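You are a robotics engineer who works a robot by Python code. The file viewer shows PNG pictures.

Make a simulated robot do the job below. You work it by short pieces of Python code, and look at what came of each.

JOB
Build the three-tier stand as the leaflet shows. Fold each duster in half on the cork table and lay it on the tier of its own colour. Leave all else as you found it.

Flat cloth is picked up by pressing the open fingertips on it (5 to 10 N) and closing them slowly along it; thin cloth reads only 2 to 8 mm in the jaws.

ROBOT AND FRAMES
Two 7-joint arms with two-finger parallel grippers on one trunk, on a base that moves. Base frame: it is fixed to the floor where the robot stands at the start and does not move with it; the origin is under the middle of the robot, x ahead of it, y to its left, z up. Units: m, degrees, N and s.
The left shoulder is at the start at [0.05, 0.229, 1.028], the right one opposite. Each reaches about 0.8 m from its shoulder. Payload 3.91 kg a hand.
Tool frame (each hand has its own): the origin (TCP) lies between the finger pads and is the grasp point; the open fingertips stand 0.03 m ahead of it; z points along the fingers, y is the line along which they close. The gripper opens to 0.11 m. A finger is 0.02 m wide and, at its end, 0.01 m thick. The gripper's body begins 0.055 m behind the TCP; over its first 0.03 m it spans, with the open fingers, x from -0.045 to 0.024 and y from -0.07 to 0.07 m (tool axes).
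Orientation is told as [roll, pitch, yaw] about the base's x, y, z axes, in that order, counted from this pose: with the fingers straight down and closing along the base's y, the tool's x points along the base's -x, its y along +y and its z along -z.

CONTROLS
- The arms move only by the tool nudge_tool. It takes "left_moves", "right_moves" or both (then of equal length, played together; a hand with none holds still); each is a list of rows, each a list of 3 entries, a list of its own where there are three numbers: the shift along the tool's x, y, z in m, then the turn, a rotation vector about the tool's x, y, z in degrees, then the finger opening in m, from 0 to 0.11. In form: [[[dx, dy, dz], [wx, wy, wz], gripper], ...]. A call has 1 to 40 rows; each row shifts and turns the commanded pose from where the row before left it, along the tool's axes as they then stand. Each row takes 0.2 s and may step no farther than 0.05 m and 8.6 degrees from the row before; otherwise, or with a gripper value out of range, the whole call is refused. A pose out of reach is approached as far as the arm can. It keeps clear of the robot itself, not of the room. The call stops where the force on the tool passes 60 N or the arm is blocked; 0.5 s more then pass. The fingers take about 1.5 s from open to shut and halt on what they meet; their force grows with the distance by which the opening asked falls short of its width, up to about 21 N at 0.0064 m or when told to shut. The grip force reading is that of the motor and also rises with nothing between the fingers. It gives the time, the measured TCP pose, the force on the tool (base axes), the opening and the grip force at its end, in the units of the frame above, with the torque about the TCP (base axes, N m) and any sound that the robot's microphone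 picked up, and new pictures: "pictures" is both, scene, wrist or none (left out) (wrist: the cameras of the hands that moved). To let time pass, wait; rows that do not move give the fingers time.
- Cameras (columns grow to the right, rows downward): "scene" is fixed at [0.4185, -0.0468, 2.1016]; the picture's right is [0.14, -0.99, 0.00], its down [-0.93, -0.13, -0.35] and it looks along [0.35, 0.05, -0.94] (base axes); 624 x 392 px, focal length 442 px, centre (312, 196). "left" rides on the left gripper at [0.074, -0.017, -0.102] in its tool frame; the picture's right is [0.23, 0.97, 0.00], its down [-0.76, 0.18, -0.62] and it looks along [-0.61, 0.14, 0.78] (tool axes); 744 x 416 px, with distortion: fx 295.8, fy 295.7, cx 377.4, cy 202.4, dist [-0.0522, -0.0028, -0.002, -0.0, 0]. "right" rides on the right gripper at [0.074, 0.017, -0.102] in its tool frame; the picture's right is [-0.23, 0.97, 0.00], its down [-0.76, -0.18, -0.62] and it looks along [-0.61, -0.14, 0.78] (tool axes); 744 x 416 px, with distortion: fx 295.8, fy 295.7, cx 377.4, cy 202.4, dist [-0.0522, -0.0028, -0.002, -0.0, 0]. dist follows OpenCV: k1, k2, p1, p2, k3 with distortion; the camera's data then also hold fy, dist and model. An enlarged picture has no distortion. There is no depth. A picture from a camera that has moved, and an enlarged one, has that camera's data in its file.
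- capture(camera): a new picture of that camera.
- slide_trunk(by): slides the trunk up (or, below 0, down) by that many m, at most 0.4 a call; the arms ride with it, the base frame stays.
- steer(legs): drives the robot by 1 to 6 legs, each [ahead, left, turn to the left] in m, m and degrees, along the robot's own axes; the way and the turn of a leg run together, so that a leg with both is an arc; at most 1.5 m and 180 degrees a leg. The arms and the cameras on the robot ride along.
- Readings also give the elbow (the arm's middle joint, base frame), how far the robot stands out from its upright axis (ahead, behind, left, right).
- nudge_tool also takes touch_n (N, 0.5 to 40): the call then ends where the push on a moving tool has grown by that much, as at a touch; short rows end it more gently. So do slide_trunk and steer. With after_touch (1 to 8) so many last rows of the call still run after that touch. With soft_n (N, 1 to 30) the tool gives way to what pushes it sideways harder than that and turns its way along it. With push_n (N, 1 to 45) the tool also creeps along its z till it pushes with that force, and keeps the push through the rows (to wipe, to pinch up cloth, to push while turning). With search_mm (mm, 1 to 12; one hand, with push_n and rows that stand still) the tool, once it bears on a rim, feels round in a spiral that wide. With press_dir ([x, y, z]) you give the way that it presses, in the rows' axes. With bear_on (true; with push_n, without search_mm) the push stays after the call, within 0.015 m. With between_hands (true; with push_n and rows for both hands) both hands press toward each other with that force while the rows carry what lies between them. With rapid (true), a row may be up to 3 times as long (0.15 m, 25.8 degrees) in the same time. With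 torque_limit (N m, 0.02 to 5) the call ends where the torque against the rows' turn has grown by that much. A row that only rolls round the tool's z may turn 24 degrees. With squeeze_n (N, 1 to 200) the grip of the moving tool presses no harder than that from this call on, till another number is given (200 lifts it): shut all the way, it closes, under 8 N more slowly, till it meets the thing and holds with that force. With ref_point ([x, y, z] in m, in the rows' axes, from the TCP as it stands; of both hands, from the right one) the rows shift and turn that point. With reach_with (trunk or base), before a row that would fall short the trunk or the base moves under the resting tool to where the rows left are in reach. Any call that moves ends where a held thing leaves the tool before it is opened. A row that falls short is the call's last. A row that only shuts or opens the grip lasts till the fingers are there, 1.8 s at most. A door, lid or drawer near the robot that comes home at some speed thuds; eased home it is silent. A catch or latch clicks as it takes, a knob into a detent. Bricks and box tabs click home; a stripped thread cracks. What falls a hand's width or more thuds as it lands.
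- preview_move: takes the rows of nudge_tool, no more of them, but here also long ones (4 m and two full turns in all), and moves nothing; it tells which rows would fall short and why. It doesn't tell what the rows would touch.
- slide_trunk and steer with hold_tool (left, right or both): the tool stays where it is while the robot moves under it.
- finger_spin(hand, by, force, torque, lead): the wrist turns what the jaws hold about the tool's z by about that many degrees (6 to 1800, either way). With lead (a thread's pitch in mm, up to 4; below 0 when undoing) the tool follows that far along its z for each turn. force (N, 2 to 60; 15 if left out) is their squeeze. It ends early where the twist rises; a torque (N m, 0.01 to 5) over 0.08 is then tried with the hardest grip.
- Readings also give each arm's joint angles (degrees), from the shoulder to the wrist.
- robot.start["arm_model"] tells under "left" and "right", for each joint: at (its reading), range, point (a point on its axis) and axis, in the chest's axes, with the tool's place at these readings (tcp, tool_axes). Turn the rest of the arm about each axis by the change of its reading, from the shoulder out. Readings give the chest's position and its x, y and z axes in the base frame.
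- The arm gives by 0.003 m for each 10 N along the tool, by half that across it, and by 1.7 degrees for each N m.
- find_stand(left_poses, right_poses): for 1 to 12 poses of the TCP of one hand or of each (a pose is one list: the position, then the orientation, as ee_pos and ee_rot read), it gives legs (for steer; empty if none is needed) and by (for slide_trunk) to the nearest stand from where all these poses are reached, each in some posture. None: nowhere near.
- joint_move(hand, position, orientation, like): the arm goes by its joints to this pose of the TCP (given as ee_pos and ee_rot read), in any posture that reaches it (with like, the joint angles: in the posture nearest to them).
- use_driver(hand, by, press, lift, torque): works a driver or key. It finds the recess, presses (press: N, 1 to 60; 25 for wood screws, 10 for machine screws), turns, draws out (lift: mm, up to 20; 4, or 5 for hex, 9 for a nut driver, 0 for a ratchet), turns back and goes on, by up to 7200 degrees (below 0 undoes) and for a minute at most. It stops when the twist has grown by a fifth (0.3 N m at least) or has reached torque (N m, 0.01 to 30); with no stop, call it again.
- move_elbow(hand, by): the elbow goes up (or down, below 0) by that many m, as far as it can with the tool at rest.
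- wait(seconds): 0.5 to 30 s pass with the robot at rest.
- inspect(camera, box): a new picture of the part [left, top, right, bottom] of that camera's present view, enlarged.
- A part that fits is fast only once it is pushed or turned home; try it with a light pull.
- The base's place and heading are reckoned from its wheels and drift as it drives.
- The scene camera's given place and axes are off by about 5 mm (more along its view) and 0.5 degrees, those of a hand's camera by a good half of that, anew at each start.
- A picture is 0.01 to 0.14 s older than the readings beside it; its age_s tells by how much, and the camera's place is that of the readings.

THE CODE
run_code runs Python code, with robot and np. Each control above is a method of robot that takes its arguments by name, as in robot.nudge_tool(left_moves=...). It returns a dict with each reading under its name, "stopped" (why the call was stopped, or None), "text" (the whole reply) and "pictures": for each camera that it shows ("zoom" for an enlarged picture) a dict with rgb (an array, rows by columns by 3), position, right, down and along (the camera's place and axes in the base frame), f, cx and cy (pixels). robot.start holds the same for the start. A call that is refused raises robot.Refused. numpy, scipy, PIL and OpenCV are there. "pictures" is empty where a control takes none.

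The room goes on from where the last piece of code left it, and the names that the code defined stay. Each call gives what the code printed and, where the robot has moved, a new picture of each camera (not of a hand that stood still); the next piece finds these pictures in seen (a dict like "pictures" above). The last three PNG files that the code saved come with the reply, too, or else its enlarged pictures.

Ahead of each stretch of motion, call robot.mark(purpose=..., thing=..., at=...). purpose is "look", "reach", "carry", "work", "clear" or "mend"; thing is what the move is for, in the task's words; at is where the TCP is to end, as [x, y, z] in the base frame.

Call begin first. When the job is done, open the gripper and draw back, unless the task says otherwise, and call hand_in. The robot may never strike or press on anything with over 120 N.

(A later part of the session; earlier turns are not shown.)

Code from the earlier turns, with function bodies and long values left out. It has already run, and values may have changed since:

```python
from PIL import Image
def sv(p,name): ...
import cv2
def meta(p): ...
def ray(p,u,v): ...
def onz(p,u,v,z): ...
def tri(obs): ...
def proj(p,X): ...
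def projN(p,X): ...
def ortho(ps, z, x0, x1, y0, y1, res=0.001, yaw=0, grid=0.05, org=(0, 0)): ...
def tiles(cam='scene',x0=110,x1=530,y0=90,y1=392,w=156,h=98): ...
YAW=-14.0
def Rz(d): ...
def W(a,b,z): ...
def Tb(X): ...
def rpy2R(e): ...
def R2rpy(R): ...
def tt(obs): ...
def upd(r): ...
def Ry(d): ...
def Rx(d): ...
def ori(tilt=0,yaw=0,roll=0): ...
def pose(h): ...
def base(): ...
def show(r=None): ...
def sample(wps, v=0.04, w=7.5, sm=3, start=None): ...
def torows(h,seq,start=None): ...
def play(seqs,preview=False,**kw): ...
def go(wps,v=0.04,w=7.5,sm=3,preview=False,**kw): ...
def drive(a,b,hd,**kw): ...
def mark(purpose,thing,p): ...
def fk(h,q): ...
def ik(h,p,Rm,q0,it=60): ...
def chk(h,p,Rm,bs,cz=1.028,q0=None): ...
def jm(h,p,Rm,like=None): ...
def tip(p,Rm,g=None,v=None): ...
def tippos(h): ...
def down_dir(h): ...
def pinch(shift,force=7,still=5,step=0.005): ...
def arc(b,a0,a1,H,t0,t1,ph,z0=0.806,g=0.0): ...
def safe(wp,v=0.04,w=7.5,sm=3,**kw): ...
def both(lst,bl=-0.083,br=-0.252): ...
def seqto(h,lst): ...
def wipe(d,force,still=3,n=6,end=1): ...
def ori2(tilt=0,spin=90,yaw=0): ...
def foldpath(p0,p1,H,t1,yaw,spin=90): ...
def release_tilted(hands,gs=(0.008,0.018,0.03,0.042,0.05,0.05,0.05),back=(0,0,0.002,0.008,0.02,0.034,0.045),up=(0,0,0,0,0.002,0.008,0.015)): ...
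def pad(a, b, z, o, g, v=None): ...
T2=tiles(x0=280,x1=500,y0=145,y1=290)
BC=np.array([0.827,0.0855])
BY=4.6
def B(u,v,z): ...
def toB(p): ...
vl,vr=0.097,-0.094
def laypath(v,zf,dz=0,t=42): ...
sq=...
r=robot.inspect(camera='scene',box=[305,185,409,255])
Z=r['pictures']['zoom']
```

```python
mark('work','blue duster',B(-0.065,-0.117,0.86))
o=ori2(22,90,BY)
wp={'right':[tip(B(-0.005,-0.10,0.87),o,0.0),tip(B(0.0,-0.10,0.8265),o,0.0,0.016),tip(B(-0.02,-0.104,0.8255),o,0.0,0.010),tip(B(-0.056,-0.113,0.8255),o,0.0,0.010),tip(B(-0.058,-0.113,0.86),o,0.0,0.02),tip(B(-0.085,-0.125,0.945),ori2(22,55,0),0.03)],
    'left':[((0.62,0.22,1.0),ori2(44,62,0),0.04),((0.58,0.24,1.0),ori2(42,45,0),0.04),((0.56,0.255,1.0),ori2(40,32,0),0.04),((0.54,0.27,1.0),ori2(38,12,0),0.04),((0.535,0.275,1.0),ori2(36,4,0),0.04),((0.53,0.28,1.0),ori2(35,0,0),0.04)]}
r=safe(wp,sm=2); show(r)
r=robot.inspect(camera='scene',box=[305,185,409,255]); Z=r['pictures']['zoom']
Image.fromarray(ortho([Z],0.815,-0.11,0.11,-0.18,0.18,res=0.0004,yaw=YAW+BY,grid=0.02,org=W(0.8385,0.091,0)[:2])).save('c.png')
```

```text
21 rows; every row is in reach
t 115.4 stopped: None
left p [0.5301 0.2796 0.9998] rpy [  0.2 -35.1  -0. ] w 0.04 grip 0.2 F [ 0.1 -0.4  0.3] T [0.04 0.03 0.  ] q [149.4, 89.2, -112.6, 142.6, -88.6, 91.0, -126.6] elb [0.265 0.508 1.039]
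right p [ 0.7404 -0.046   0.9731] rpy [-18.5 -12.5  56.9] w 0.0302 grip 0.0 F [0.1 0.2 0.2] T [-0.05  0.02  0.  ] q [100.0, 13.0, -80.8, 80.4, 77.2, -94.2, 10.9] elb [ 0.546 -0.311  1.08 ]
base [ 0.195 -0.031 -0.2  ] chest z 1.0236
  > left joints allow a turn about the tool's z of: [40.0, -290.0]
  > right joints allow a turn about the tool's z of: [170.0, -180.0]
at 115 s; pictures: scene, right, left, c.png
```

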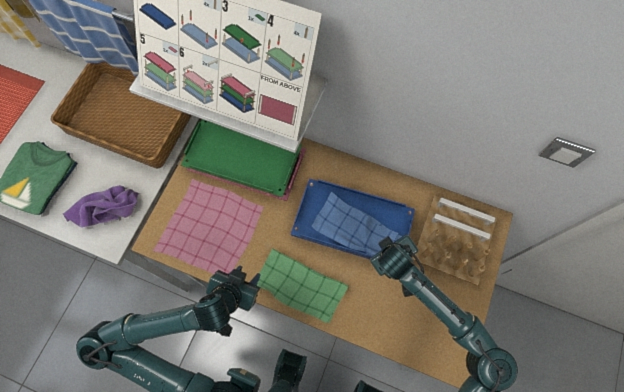

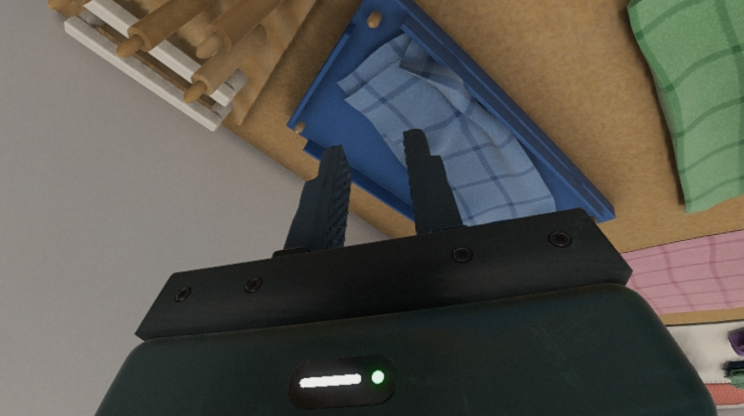

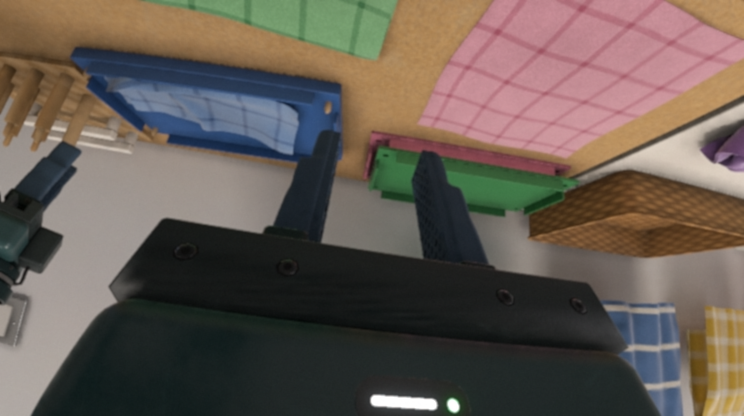

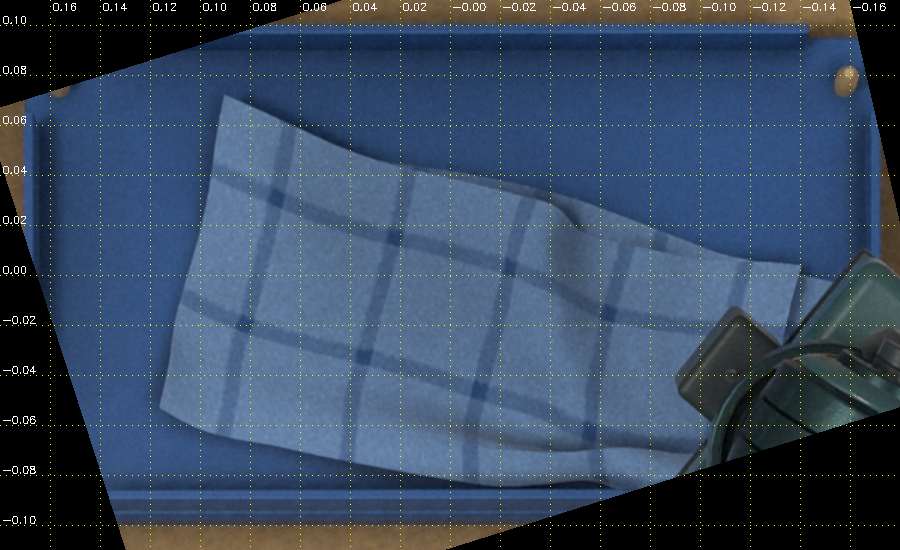

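```python
r=robot.inspect(camera='right',box=[310,0,620,230]); ZR14=r['pictures']['zoom']; sv(ZR14,'a.png')
R14=seen['right']
Image.fromarray(ortho([R14],0.822,-0.11,0.11,-0.18,0.18,res=0.0004,yaw=YAW+BY,grid=0.02,org=W(BC[0],BC[1],0)[:2])).save('c.png')
r=robot.inspect(camera='left',box=[70,40,350,170]); sv(r['pictures']['zoom'],'b.png')
```

```text
at 115 s; pictures: a.png, c.png, b.png
```

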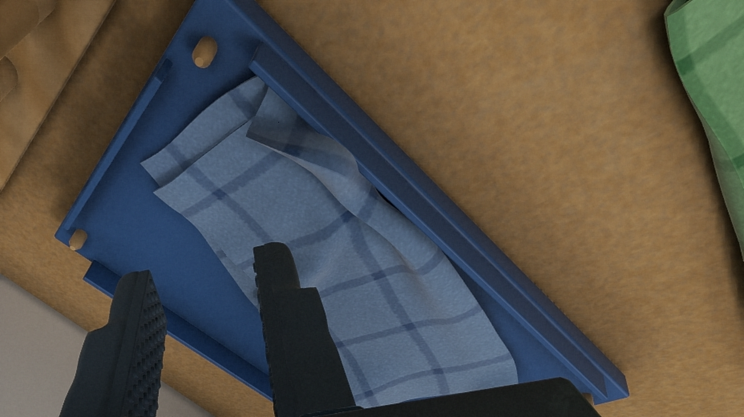

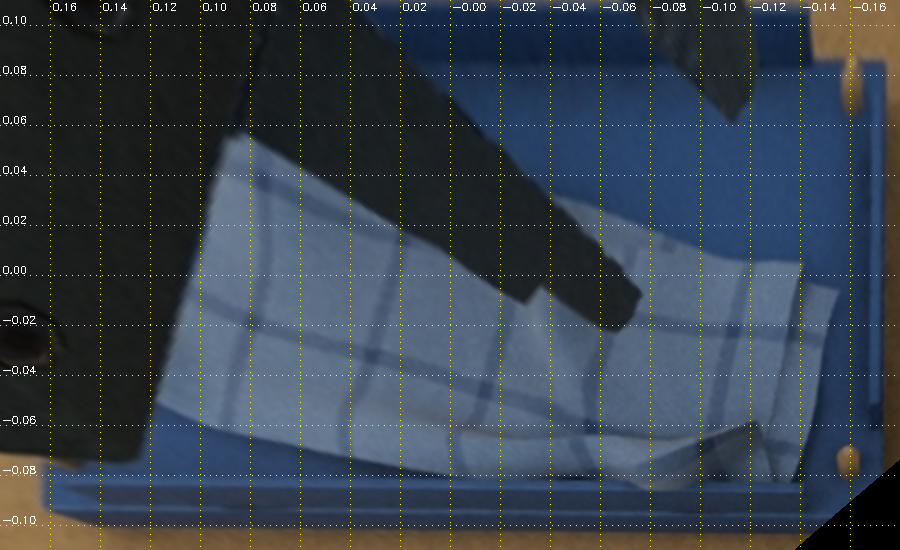

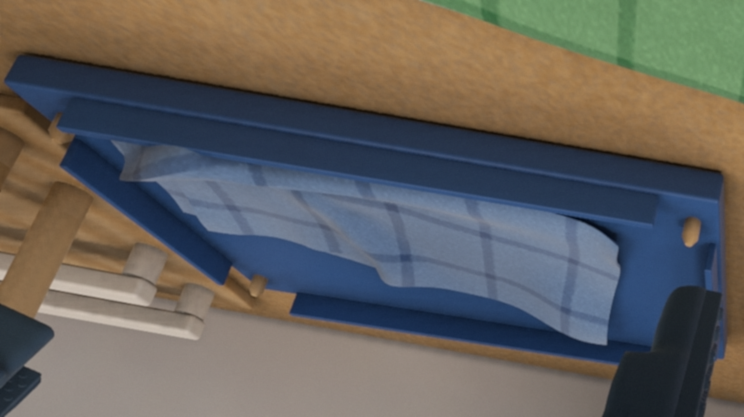

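```python
mark('mend','blue duster',B(-0.03,-0.108,0.86))
r=drive(0.192,0.15,27,hold_tool='right'); show(r)
R15=robot.capture(camera='right')['pictures']['right']
def crop(p,uv,h=40,s=6,name=None):
    u,v=int(round(uv[0])),int(round(uv[1])); im=np.asarray(p['rgb']).astype(np.uint8)
    im=cv2.copyMakeBorder(im,h,h,h,h,cv2.BORDER_CONSTANT); return cv2.resize(im[v:v+2*h,u:u+2*h],None,fx=s,fy=s,interpolation=cv2.INTER_CUBIC)
Image.fromarray(ortho([R15],0.822,-0.11,0.11,-0.18,0.18,res=0.0004,yaw=YAW+BY,grid=0.02,org=W(BC[0],BC[1],0)[:2])).save('c.png')
```

```text
t 119.9 stopped: None
left p [0.3532 0.5786 0.9995] rpy [  0.2 -35.1  26.5] w 0.04 grip 0.1 F [ 0.2 -0.4  0.5] T [0.03 0.06 0.01] q [148.9, 89.6, -113.0, 143.0, -89.4, 90.6, -126.5] elb [0.012 0.665 1.041]
right p [ 0.7386 -0.0514  0.9728] rpy [-18.4 -12.4  56.4] w 0.0302 grip 0.2 F [-0.1  0.2 -0.1] T [-0.04 -0.01 -0.01] q [96.4, 84.7, -72.6, 117.3, 82.3, -99.5, 1.7] elb [ 0.516 -0.285  1.039]
base [ 0.187  0.152 26.3  ] chest z 1.0276
at 120 s; pictures: scene, right, left, c.png
```

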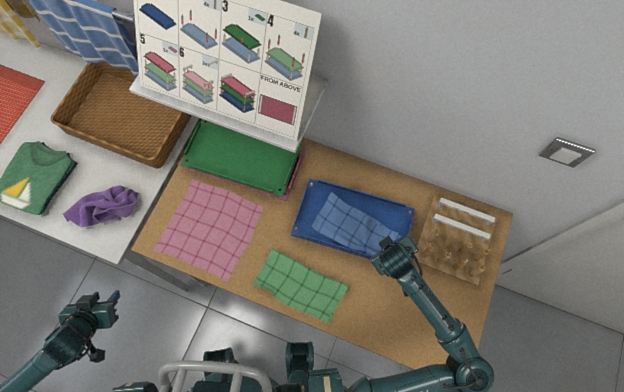

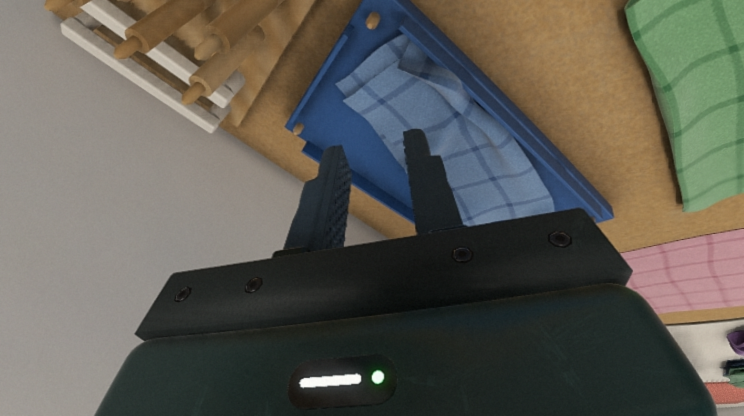

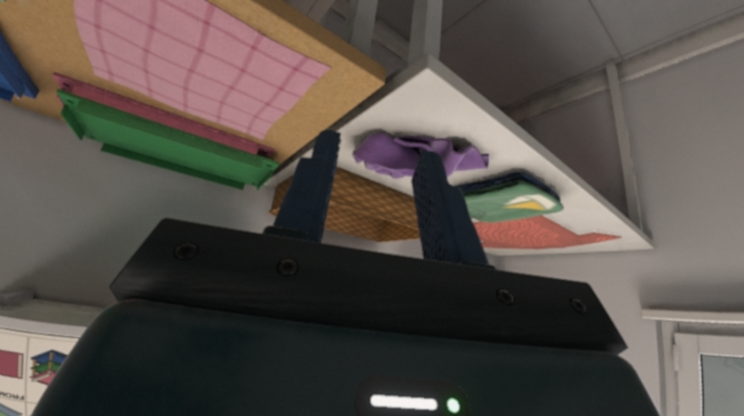

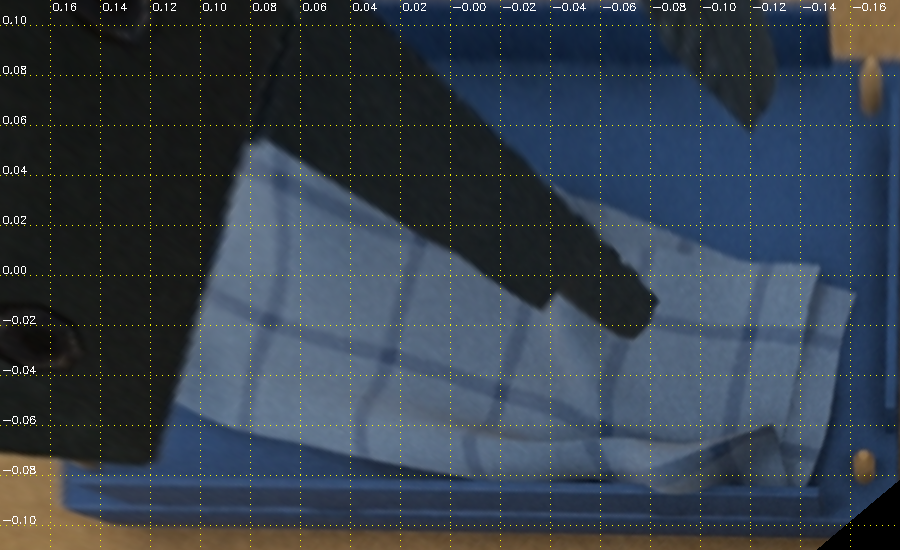

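```python
BC=np.array([0.8265,0.078])
o=ori2(-6,90,BY)
def fpad(u,v,z,o,g,sp=None): return pad(*B(u,v,z),o,g,sp)
r=safe({'right':[fpad(-0.035,-0.115,0.89,ori2(0,85,BY),0.01),fpad(-0.03,-0.112,0.85,o,0.01),fpad(-0.03,-0.112,0.824,o,0.01,0.014)]},v=0.03); show(r)
sq=[fpad(-0.03,-0.112,0.824,o,0.01)]*4
n=10
for i in range(1,n+1):
    f=i/n; sq.append(fpad(-0.03+0.052*f,-0.112+0.016*f,0.824,o,0.01+0.056*f))
sq+=[sq[-1]]
r=play({'right':sq},push_n=2.5,press_dir=down_dir('right')); show(r); print(toB(tippos('right')))
r=robot.inspect(camera='scene',box=[305,185,409,255]); Z=r['pictures']['zoom']
Image.fromarray(ortho([Z],0.815,-0.11,0.11,-0.18,0.18,res=0.0004,yaw=YAW+BY,grid=0.02,org=W(0.8385,0.091,0)[:2])).save('c.png')
```

```text
11 rows; every row is in reach
t 122.4 stopped: None
left p [0.3528 0.579  0.9994] rpy [  0.1 -35.1  26.6] w 0.04 grip 0.0 F [ 0.1 -0.2  0.5] T [ 0.    0.03 -0.01] q [148.9, 89.6, -113.0, 143.0, -89.4, 90.6, -126.5] elb [0.012 0.665 1.041]
right p [ 0.8037 -0.0362  0.857 ] rpy [ 5.9 -0.1 94.5] w 0.0106 grip 0.1 F [-0.  -0.4  5. ] T [-0.02 -0.08 -0.01] q [83.8, 66.8, -78.1, 82.1, 90.4, -100.4, -52.6] elb [ 0.586 -0.218  1.017]
base [ 0.187  0.152 26.3  ] chest z 1.0277
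  > right joints allow a turn about the tool's z of: [220.0, -120.0]
t 125.6 stopped: None
left p [0.3528 0.579  0.9994] rpy [  0.1 -35.1  26.6] w 0.04 grip 0.1 F [ 0.2 -0.1  0.6] T [-0.    0.05  0.  ] q [148.9, 89.6, -113.0, 143.0, -89.4, 90.6, -126.5] elb [0.012 0.665 1.041]
right p [ 0.8264 -0.0176  0.8599] rpy [ 6.2  0.1 95. ] w 0.066 grip 0.0 F [-0.7 -0.4  2.4] T [ 0.01 -0.11 -0.01] q [84.7, 60.7, -77.8, 74.4, 88.9, -101.7, -54.8] elb [ 0.605 -0.19   1.016]
base [ 0.187  0.152 26.3  ] chest z 1.0275
  > right joints allow a turn about the tool's z of: [220.0, -110.0]
[-0.011  -0.0954  0.8301]
at 126 s; pictures: scene, right, c.png
```

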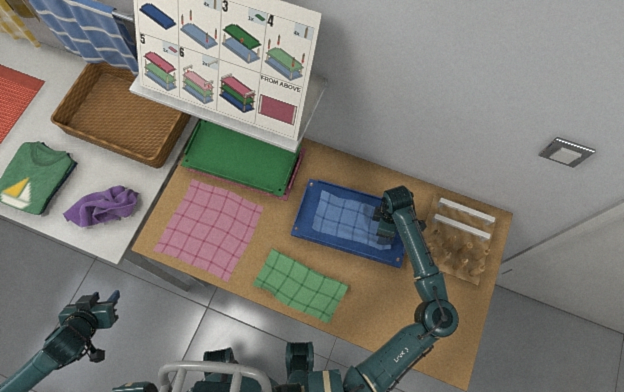

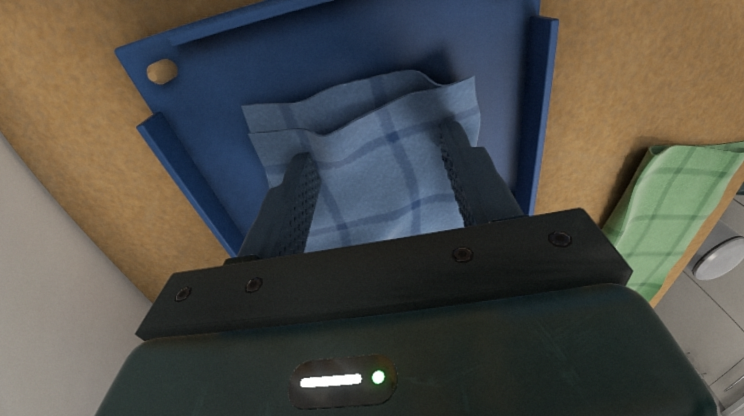

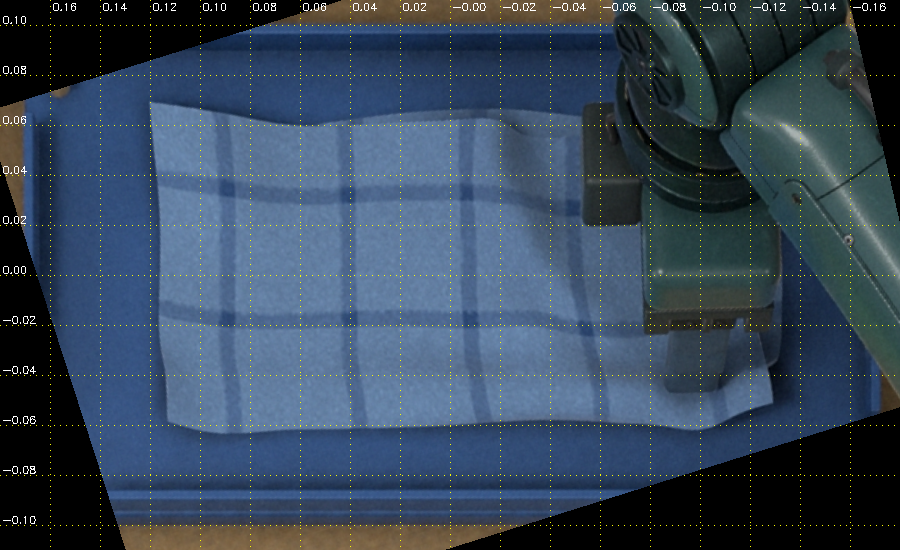

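```python
mark('reach','post',(0.81,-0.15,0.88))
p,Rm=pose('right')
wp={'right':[(p+[0,0,0.035],Rm,0.066,0.025),((0.80,-0.06,0.975),ori(8,55),0.045),((0.785,-0.15,0.965),ori(20,0),0.034)]}
r=safe(wp,w=8.3); show(r)
R16=seen['right']
r=robot.inspect(camera='right',box=[250,60,520,230]); ZR16=r['pictures']['zoom']; sv(ZR16,'a.png')
r=robot.inspect(camera='scene',box=[305,185,409,255]); Z=r['pictures']['zoom']
Image.fromarray(ortho([Z],0.815,-0.11,0.11,-0.18,0.18,res=0.0004,yaw=YAW+BY,grid=0.02,org=W(0.8385,0.091,0)[:2])).save('c.png')
```

```text
16 rows; every row is in reach
t 129.3 stopped: None
left p [0.3529 0.5789 0.9994] rpy [  0.2 -35.1  26.6] w 0.04 grip 0.1 F [ 0.  -0.2  0.5] T [-0.01  0.03 -0.01] q [148.9, 89.6, -113.0, 143.0, -89.4, 90.6, -126.5] elb [0.012 0.665 1.041]
right p [ 0.7839 -0.1503  0.964 ] rpy [ -0.1 -20.2  -0.5] w 0.0356 grip 0.1 F [-0.4  0.2 -0.2] T [-0.03 -0.06  0.01] q [87.2, 91.7, -66.2, 102.1, 82.3, -94.4, 35.5] elb [ 0.484 -0.305  1.035]
base [ 0.187  0.152 26.3  ] chest z 1.0276
  > right joints allow a turn about the tool's z of: [130.0, -200.0]
at 129 s; pictures: scene, right, a.png, c.png
```

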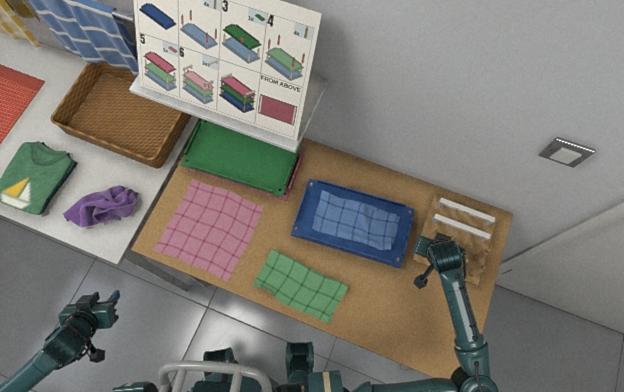

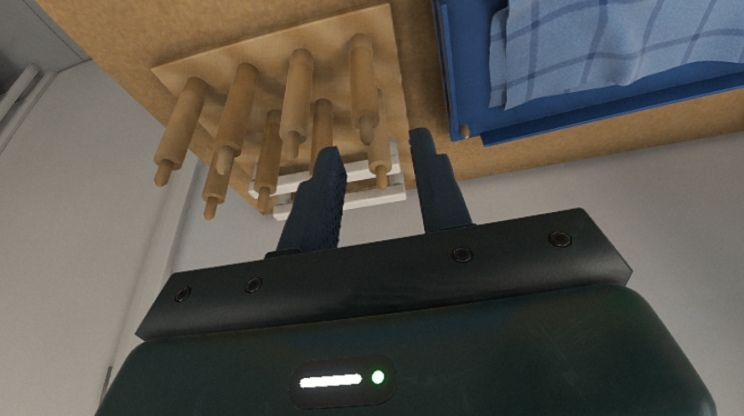

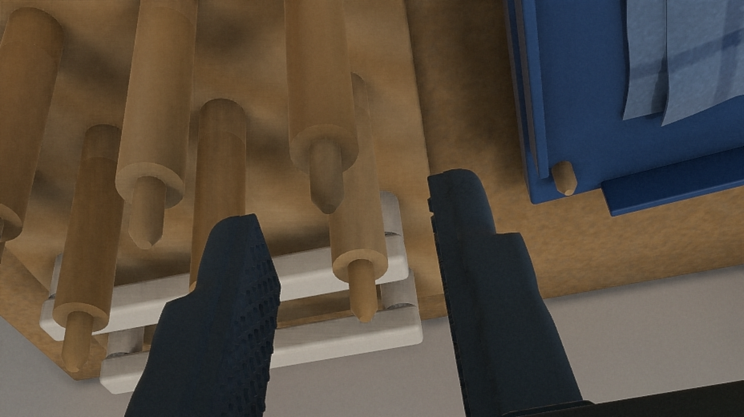

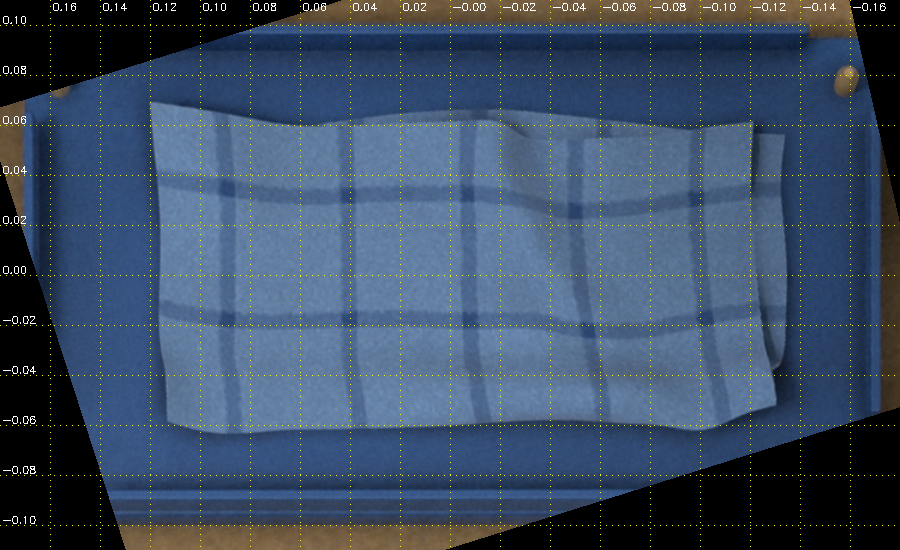

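```python
r=robot.inspect(camera='right',box=[270,20,490,200]); ZR16b=r['pictures']['zoom']; sv(ZR16b,'a.png')
Image.fromarray(cv2.resize(np.asarray(R15['rgb']).astype(np.uint8)[0:140,90:330],None,fx=4,fy=4,interpolation=cv2.INTER_CUBIC)).save('b.png')
print(meta(ZR16b))
```

```text
{'position': array([ 0.6271, -0.2921,  1.0348]), 'right': array([0.4501, 0.8896, 0.0774]), 'down': array([ 0.4398, -0.2962,  0.8478]), 'along': array([ 0.7772, -0.3476, -0.5246]), 'f': 667.0, 'cx': 365.7, 'cy': 422.1, 'age_s': 0.028}
at 129 s; pictures: a.png, b.png
```

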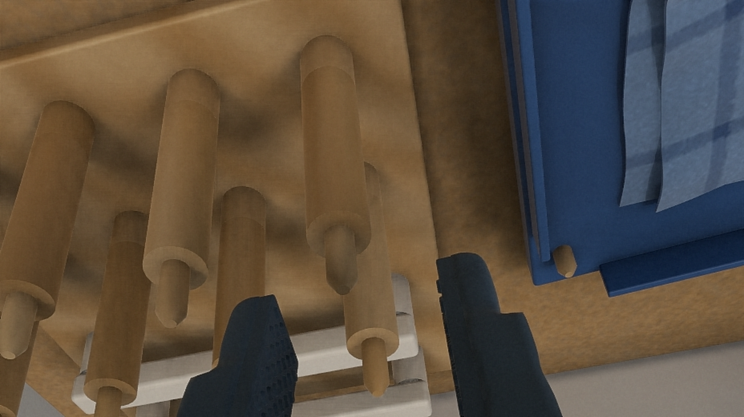

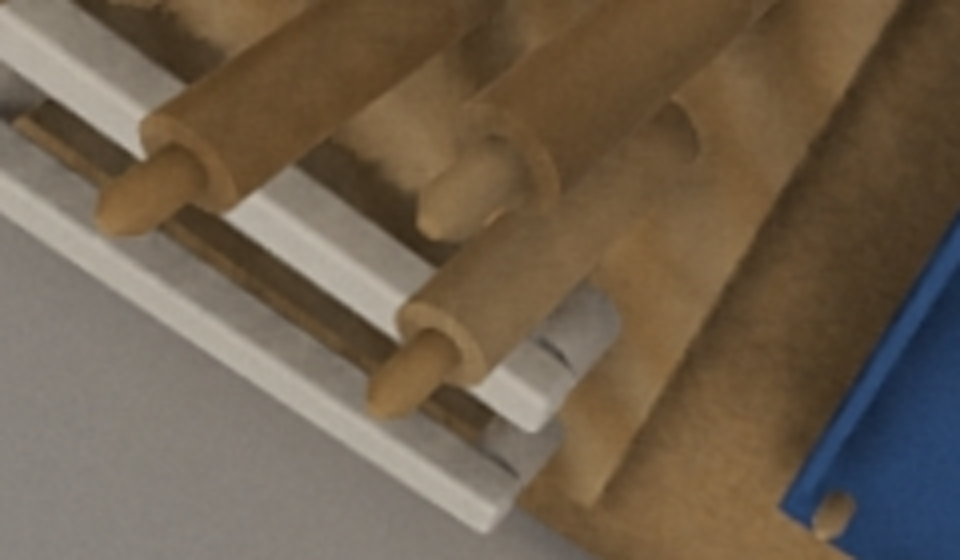

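```python
def c15(u,v): return (R15,90+(u+0.5)/4-0.5,(v+0.5)/4-0.5)
print('FL shoulder',tt([c15(512,165),(ZR16b,339,235)]),'tip',tt([c15(428,222),(ZR16b,343,289)]))
print('BL shoulder',tt([c15(442,344),(ZR16b,373,344)]),'tip',tt([c15(378,406),(ZR16b,377,393)]))
print('BR pin tip',tt([c15(821,530),(ZR16b,569,274)]),'base',tt([c15(840,505),(ZR16b,562,253)]))
def onaxis(p,u,v,ab):
    o_,d=ray(p,u,v); o_=Tb(o_); d=Tb(d); t=(np.array(ab)-o_[:2])@d[:2]/(d[:2]@d[:2]); return o_+t*d
X=tt([c15(512,165),(ZR16b,339,235)])[0]
print('bottom',onaxis(ZR16b,326,59,X[:2]))
print('diam',np.linalg.norm(onaxis(ZR16b,307,238,X[:2])-onaxis(ZR16b,371,232,X[:2])),np.linalg.norm(onaxis(ZR16b,326,262,X[:2])-onaxis(ZR16b,357,260,X[:2])))
for z in(0.90,0.905,0.91): print(z,[Tb(onz(ZR16b,u,v,z)) for u,v in[(339,235),(175,266),(373,344),(110,391)]])
```

```text
FL shoulder (array([ 0.8162, -0.1585,  0.8835]), array([0.0007, 0.0007])) tip (array([ 0.8113, -0.1581,  0.909 ]), array([0.0001, 0.0001]))
BL shoulder (array([ 0.8644, -0.1595,  0.8873]), array([0.0001, 0.0001])) tip (array([ 0.8682, -0.1606,  0.9053]), array([0.0003, 0.0003]))
BR pin tip (array([ 0.9121, -0.0769,  0.8322]), array([0.0005, 0.0005])) base (array([ 0.9163, -0.0759,  0.8164]), array([0.0003, 0.0003]))
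bottom [ 0.8162 -0.1586  0.7896]
diam 0.019058522088003998 0.008978377242009335
0.9 [array([ 0.8006, -0.1559,  0.9   ]), array([ 0.7982, -0.2013,  0.9   ]), array([ 0.8484, -0.1571,  0.9   ]), array([ 0.8449, -0.2483,  0.9   ])]
0.905 [array([ 0.7961, -0.155 ,  0.905 ]), array([ 0.7938, -0.1987,  0.905 ]), array([ 0.8421, -0.1562,  0.905 ]), array([ 0.8387, -0.244 ,  0.905 ])]
0.91 [array([ 0.7916, -0.1541,  0.91  ]), array([ 0.7894, -0.1962,  0.91  ]), array([ 0.8358, -0.1552,  0.91  ]), array([ 0.8326, -0.2396,  0.91  ])]
at 129 s; pictures: none, as the robot has not moved
```

```python
r=robot.inspect(camera='right',box=[130,0,420,230]); ZR16c=r['pictures']['zoom']; sv(ZR16c,'a.png')
r=robot.inspect(camera='right',box=[325,25,400,95]); ZR16d=r['pictures']['zoom']; sv(ZR16d,'b.png')
Image.fromarray(ortho(T2,0.885,0.77,1.0,-0.32,-0.09,res=0.0003,yaw=YAW,grid=0.02)).save('c.png')
```

```text
at 129 s; pictures: a.png, b.png, c.png
```

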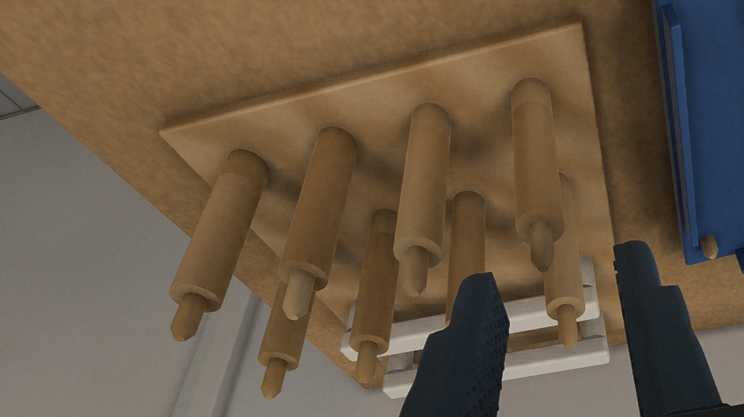

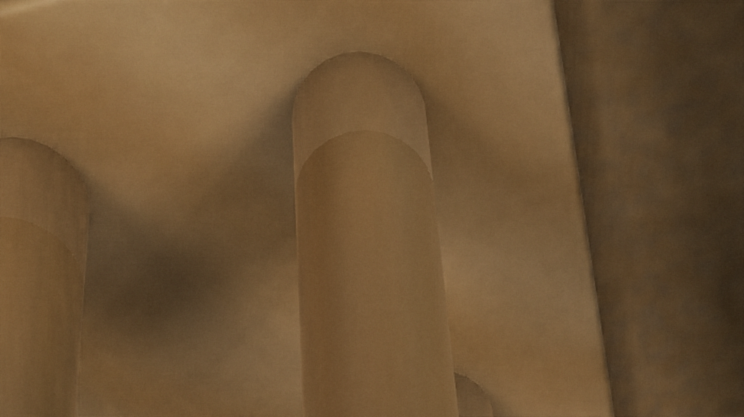

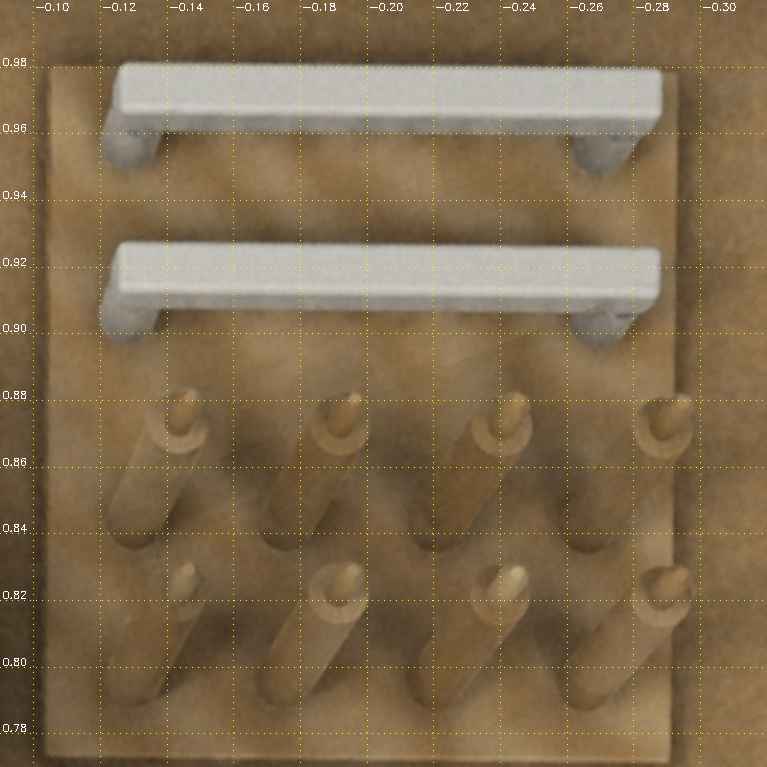

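```python
def fitz(p,uvs,dist):
    zs=np.arange(0.78,1.1,0.0001); 
    rs=[ray(p,*uv) for uv in (uvs[0],uvs[-1])]
    d=[np.linalg.norm((rs[0][0]+rs[0][1]*(z-rs[0][0][2])/rs[0][1][2])-(rs[1][0]+rs[1][1]*(z-rs[1][0][2])/rs[1][1][2])) for z in zs]
    ok=zs<rs[0][0][2]; z=zs[ok][np.argmin(np.abs(np.array(d)[ok]-dist))]; return z,[Tb(onz(p,*uv,z)) for uv in uvs]
print(fitz(ZR16c,[(541,226),(418,250),(304,275),(196,295)],0.1453))
print(fitz(ZR16c,[(566,307),(370,344),(279,358)],0.1453))
print(fitz(ZR16c,[(531,96),(430,121),(335,145),(246,168)],0.1453))
print(fitz(ZR16c,[(581,22),(161,132)],0.1995))
print(fitz(ZR16c,[(543,268),(416,294),(294,318),(181,338)],0.1453))
```

```text
(np.float64(0.8903999999999879), [array([ 0.8087, -0.1572,  0.8904]), array([ 0.8066, -0.206 ,  0.8904]), array([ 0.8058, -0.2548,  0.8904]), array([ 0.8032, -0.3024,  0.8904])])
(np.float64(0.8897999999999879), [array([ 0.8599, -0.1587,  0.8898]), array([ 0.8576, -0.2566,  0.8898]), array([ 0.854 , -0.3038,  0.8898])])
(np.float64(0.8099999999999967), [array([ 0.8051, -0.1562,  0.81  ]), array([ 0.804 , -0.2049,  0.81  ]), array([ 0.8031, -0.2534,  0.81  ]), array([ 0.8025, -0.3015,  0.81  ])])
(np.float64(0.8048999999999973), [array([ 0.7835, -0.1284,  0.8049]), array([ 0.7786, -0.3278,  0.8049])])
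(np.float64(0.9110999999999856), [array([ 0.8092, -0.1578,  0.9111]), array([ 0.8083, -0.2061,  0.9111]), array([ 0.8069, -0.2554,  0.9111]), array([ 0.8043, -0.303 ,  0.9111])])
at 129 s; pictures: none, as the robot has not moved
```

```python
o=ori(20,0)
r=safe({'right':[((0.803,-0.159,0.92),o,0.034),((0.8105,-0.159,0.874),o,0.034,0.015)]},v=0.02); show(r)
R17=seen['right']
r=robot.inspect(camera='right',box=[270,20,490,240]); ZR17=r['pictures']['zoom']; sv(ZR17,'a.png')
```

```text
8 rows; every row is in reach
t 131.3 stopped: None
left p [0.353  0.5789 0.9994] rpy [  0.1 -35.1  26.6] w 0.04 grip 0.0 F [-0.1 -0.1  0.4] T [-0.    0.02 -0.01] q [148.9, 89.6, -113.0, 143.0, -89.4, 90.6, -126.5] elb [0.012 0.665 1.041]
right p [ 0.8108 -0.1584  0.8744] rpy [  0.3 -20.   -0. ] w 0.0356 grip 0.1 F [0.  0.7 0.2] T [-0.1   0.   -0.02] q [77.7, 92.1, -73.5, 98.5, 80.2, -77.1, 33.8] elb [ 0.484 -0.305  1.031]
base [ 0.187  0.152 26.3  ] chest z 1.0276
  > right joints allow a turn about the tool's z of: [130.0, -200.0]
at 131 s; pictures: scene, right, a.png
```

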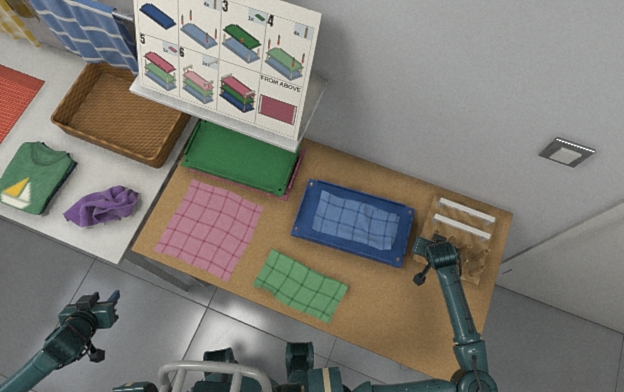

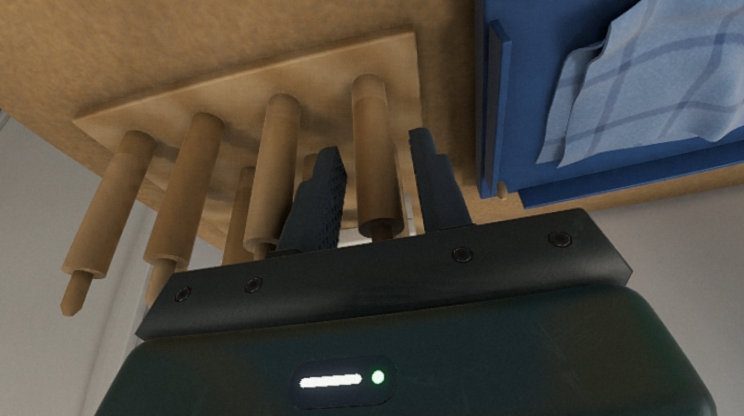

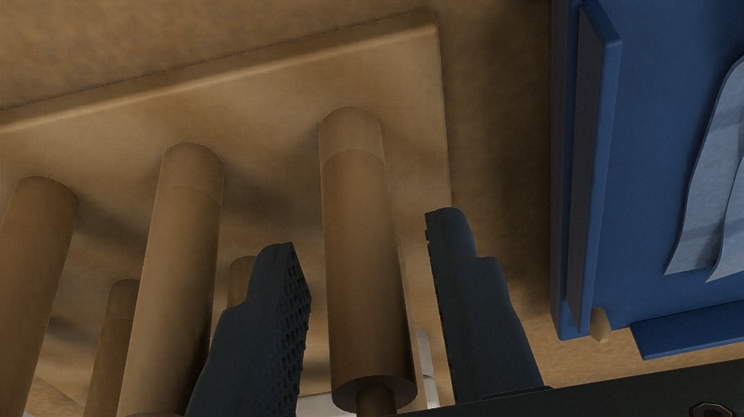

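```python
print('shoulder',tt([(ZR17,374,392),(ZR16b,339,235)]))
print('board corner',tt([(R17,413,35),(R16,389,8)]))
print('on axis bottom near edge',Tb(onz(ZR17,348,106,0.803)),Tb(onz(ZR16b,325,35,0.803)),tt([(ZR17,348,106),(ZR16b,325,35)]))
p,Rm=pose('right'); PK1=(p,Rm)
r=play({'right':[(p,Rm,0.0)]}); show(r)
r=robot.inspect(camera='right',box=[310,55,434,125]); ZP0=r['pictures']['zoom']; sv(ZP0,'a.png')
mark('carry','post',B(0.0755,0.157,0.89))
r=safe({'right':[(p+[0,0,0.03],Rm,0.0,0.012),(p+[-0.003,0.003,0.075],Rm,0.0,0.025)]},sm=2); show(r)
r=robot.inspect(camera='right',box=[310,55,434,125]); ZP1=r['pictures']['zoom']; sv(ZP1,'b.png')
```

```text
shoulder (array([ 0.8053, -0.157 ,  0.8947]), array([0.0002, 0.0002]))
board corner (array([ 0.807 , -0.0976,  0.8148]), array([0.0179, 0.0179]))
on axis bottom near edge [ 0.8029 -0.156   0.803 ] [ 0.8007 -0.1552  0.803 ] (array([ 0.7931, -0.1541,  0.8175]), array([0.0004, 0.0004]))
t 132.1 stopped: None
left p [0.353  0.5789 0.9994] rpy [  0.1 -35.1  26.6] w 0.04 grip 0.1 F [ 0.  -0.2  0.4] T [-0.01  0.03 -0.01] q [148.9, 89.6, -113.0, 143.0, -89.4, 90.6, -126.5] elb [0.012 0.665 1.041]
right p [ 0.8106 -0.158   0.8742] rpy [  0.3 -20.   -0. ] w 0.0172 grip 21.0 F [-0.5  1.3  0.1] T [-0.03 -0.06 -0.02] q [77.6, 92.1, -73.5, 98.6, 80.3, -77.0, 33.8] elb [ 0.484 -0.305  1.031]
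base [ 0.187  0.152 26.3  ] chest z 1.0276
  > right joints allow a turn about the tool's z of: [130.0, -200.0]
6 rows; every row is in reach
t 133.7 stopped: None
left p [0.353  0.5789 0.9994] rpy [  0.2 -35.1  26.6] w 0.04 grip 0.1 F [-0.1 -0.1  0.5] T [-0.    0.02 -0.01] q [148.9, 89.6, -113.0, 143.0, -89.4, 90.6, -126.5] elb [0.012 0.665 1.041]
right p [ 0.8076 -0.156   0.9492] rpy [  0.4 -20.    0.1] w 0.0172 grip 21.3 F [-0.1 -0.  -0.2] T [-0.   -0.03  0.01] q [83.3, 89.4, -65.0, 96.5, 81.5, -91.2, 31.9] elb [ 0.495 -0.299  1.033]
base [ 0.187  0.152 26.3  ] chest z 1.0275
  > right joints allow a turn about the tool's z of: [140.0, -200.0]
at 134 s; pictures: scene, right, a.png, b.png
```

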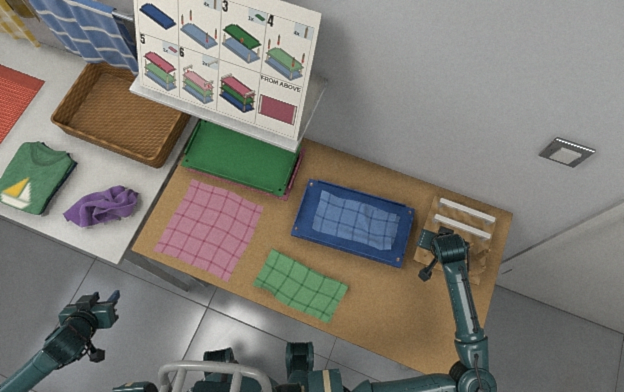

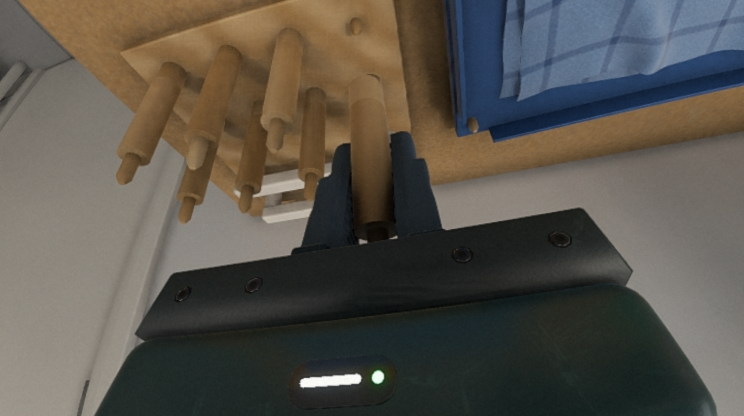

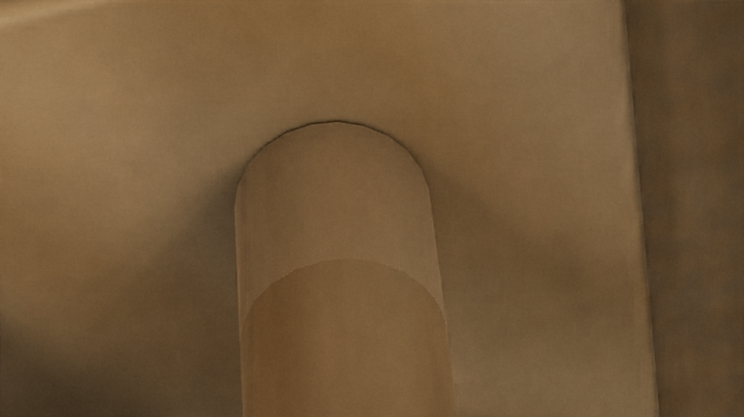

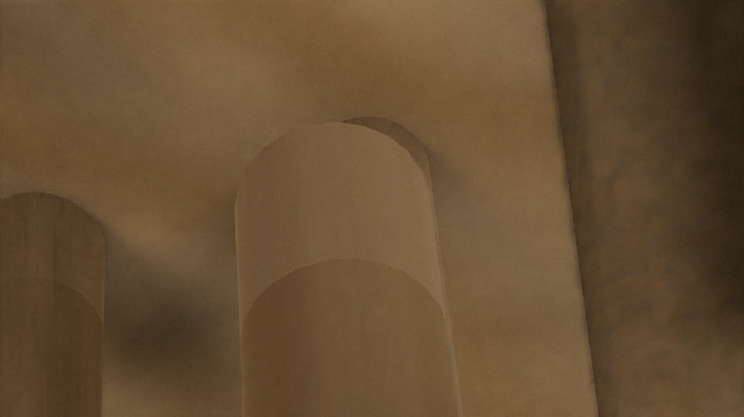

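```python
from scipy.optimize import least_squares
def fitcircle(p,pts,z=None,rad=None,x0=None):
    # horizontal circle through picture points; give z or rad
    def f(x):
        zz=z if z is not None else x[2]; rr=rad if rad is not None else x[2]
        return [np.linalg.norm(Tb(onz(p,u,v,zz))[:2]-x[:2])-rr for u,v in pts]
    s=least_squares(f,x0,x_scale=0.001); return s.x,np.abs(s.fun).max()
pts=[(333,121),(300,125),(270,141),(248,166),(236,198),(366,126),(397,143),(418,166),(428,192)]
for z in(0.80,0.805,0.81): print(z,fitcircle(ZP0,pts,z=z,x0=[0.808,-0.157,0.009]))
print(fitcircle(ZP0,pts,rad=0.009,x0=[0.808,-0.157,0.805]))
r=robot.inspect(camera='right',box=[300,0,424,70]); ZQ=r['pictures']['zoom']; sv(ZQ,'a.png')
r=robot.inspect(camera='right',box=[420,90,544,160]); ZQ2=r['pictures']['zoom']; sv(ZQ2,'b.png')
```

```text
0.8 (array([ 0.8143, -0.1595,  0.0095]), np.float64(0.00012750236845842852))
0.805 (array([ 0.8106, -0.1589,  0.0092]), np.float64(0.00012312795945280779))
0.81 (array([ 0.8069, -0.1582,  0.0089]), np.float64(0.00011875290751647664))
(array([ 0.8083, -0.1585,  0.8081]), np.float64(0.00012097270835851291))
at 134 s; pictures: a.png, b.png
```

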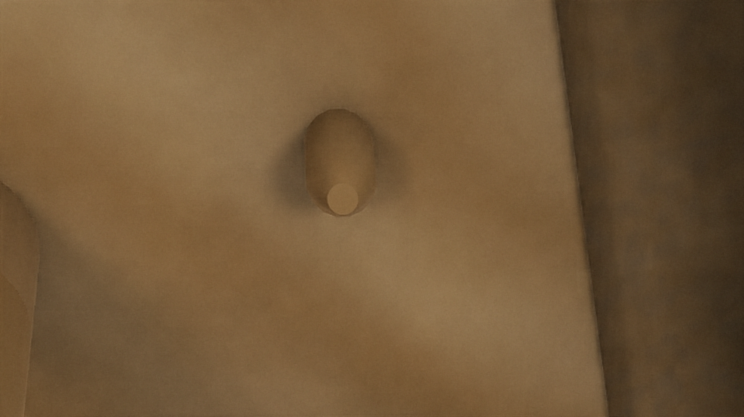

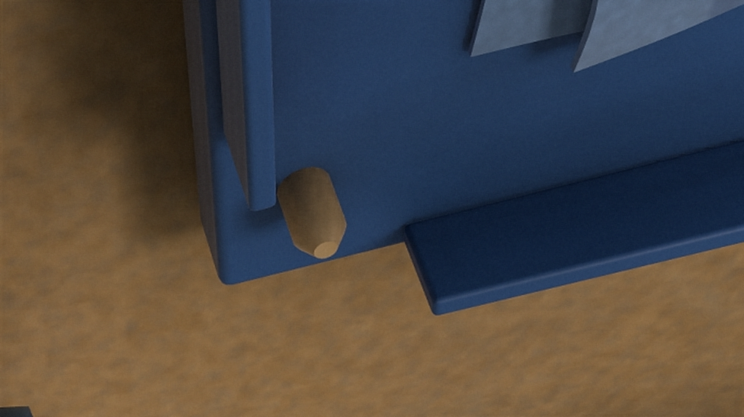

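```python
PB=PK1[1].T@(np.array([0.8083,-0.1585,0.8081])-np.array([0.8106,-0.158,0.8742])); print('post bottom in tool',PB)
x=Tb(onz(ZQ,340,143,0.808)); print('board pin',x,onaxis(ZQ,343,199,x[:2]))
print('BR tip',tt([(ZQ2,325,250),(ZR17,603,339)]),tt([(ZR16b,569,274),(ZR17,603,339)]),tt([(ZQ2,325,250),c15(821,530)]))
for z in(0.836,0.838,0.84,0.842): 
    x=Tb(onz(ZQ2,325,250,z)); print(z,x,onaxis(ZQ2,304,186,x[:2]))
def postpose(P,o): return (np.array(P)-o@PB,o,0.0)
o=ori(20,30)
tg=B(0.0755,0.157,0.862)
wp={'right':[postpose((0.815,-0.08,0.895),ori(20,5)),postpose(tg+[-0.01,-0.04,0.02],ori(20,27)),postpose(tg,o)+(0.02,)]}
r=safe(wp); show(r)
r=robot.inspect(camera='right',box=[305,30,429,100]); ZH=r['pictures']['zoom']; sv(ZH,'a.png')
```

```text
post bottom in tool [ 0.0248 -0.0008  0.0613]
board pin [ 0.8062 -0.158   0.808 ] [ 0.8061 -0.1583  0.8207]
BR tip (array([ 0.9121, -0.0774,  0.8335]), array([0.0004, 0.0004])) (array([ 0.9115, -0.0775,  0.8337]), array([0.0005, 0.0005])) (array([ 0.913 , -0.0768,  0.8317]), array([0.0007, 0.0007]))
0.836 [ 0.9091 -0.0779  0.836 ] [ 0.909  -0.0776  0.822 ]
0.838 [ 0.9069 -0.0785  0.838 ] [ 0.9068 -0.0782  0.8242]
0.84 [ 0.9047 -0.0792  0.84  ] [ 0.9046 -0.0789  0.8263]
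0.842 [ 0.9024 -0.0798  0.842 ] [ 0.9023 -0.0795  0.8285]
14 rows; every row is in reach
t 136.9 stopped: None
left p [0.3531 0.5789 0.9993] rpy [  0.2 -35.1  26.6] w 0.04 grip 0.1 F [-0.1 -0.1  0.4] T [-0.    0.02 -0.02] q [148.8, 89.7, -113.1, 143.1, -89.5, 90.5, -126.5] elb [0.012 0.665 1.041]
right p [0.8918 0.2427 0.9251] rpy [ -0.4 -19.9  30.2] w 0.0172 grip 21.1 F [0.  0.3 0.2] T [-0.06  0.02 -0.01] q [89.0, 26.3, -70.6, 55.5, 70.0, -86.8, 22.9] elb [ 0.648 -0.013  1.03 ]
base [ 0.187  0.152 26.3  ] chest z 1.0285
  > right joints allow a turn about the tool's z of: [150.0, -190.0]
at 137 s; pictures: scene, right, a.png
```

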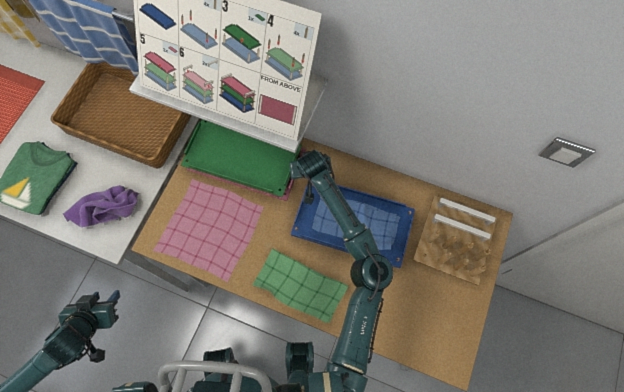

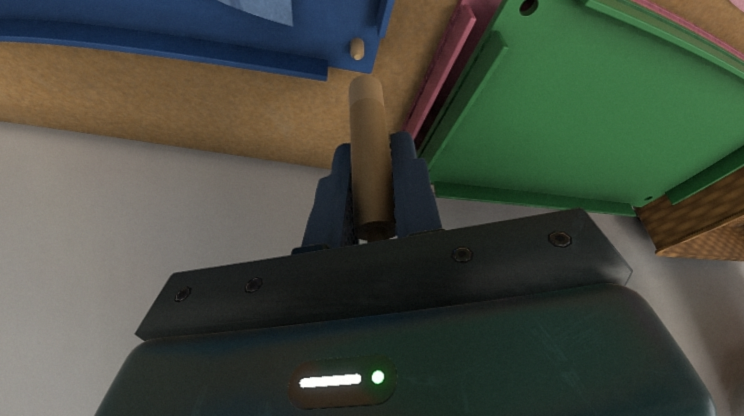

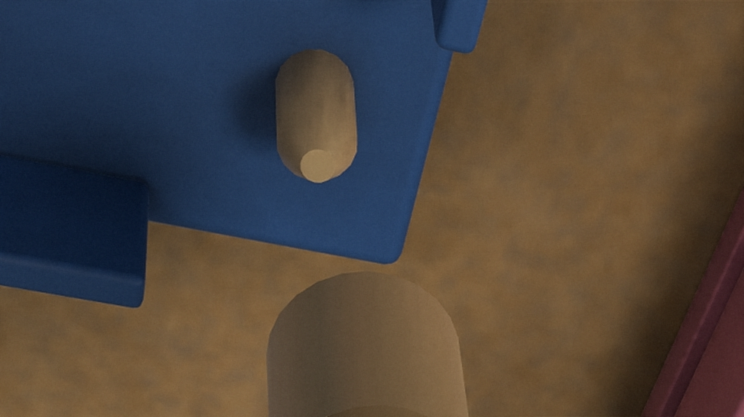

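```python
print('board pin by size',fitcircle(ZQ,[(304,145),(310,123),(322,113),(338,109),(355,113),(369,125),(376,143)],rad=0.004,x0=[0.806,-0.158,0.808]))
print('BL pin by size',fitcircle(ZH,[(276,90),(281,68),(296,54),(316,49),(337,56),(351,71),(356,92)],rad=0.004,x0=[0.89,0.24,0.82]))
for z in(0.832,0.834,0.836,0.838):
    x=Tb(onz(ZH,317,165,z)); print(z,x,onaxis(ZH,316,84,x[:2]))
def pbottom(h='right'):
    p,Rm=pose(h); return p+Rm@PB
print('post bottom',pbottom(),fitcircle(ZH,[(267,355),(275,320),(298,294),(330,277),(365,272),(400,277),(430,294),(452,318),(460,345)],rad=0.009,x0=[0.89,0.24,0.86]))
```

```text
board pin by size (array([ 0.7971, -0.1565,  0.8276]), np.float64(7.999193869029971e-05))
BL pin by size (array([0.8829, 0.2352, 0.8288]), np.float64(3.140337292600881e-05))
0.832 [0.8887 0.2367 0.832 ] [0.8886 0.2371 0.8172]
0.834 [0.8876 0.2364 0.834 ] [0.8874 0.2368 0.8194]
0.836 [0.8864 0.236  0.836 ] [0.8863 0.2364 0.8216]
0.838 [0.8852 0.2356 0.838 ] [0.8851 0.236  0.8238]
post bottom [0.8903 0.2405 0.859 ] (array([0.8881, 0.2399, 0.8625]), np.float64(7.160066084668446e-05))
at 137 s; pictures: none, as the robot has not moved
```

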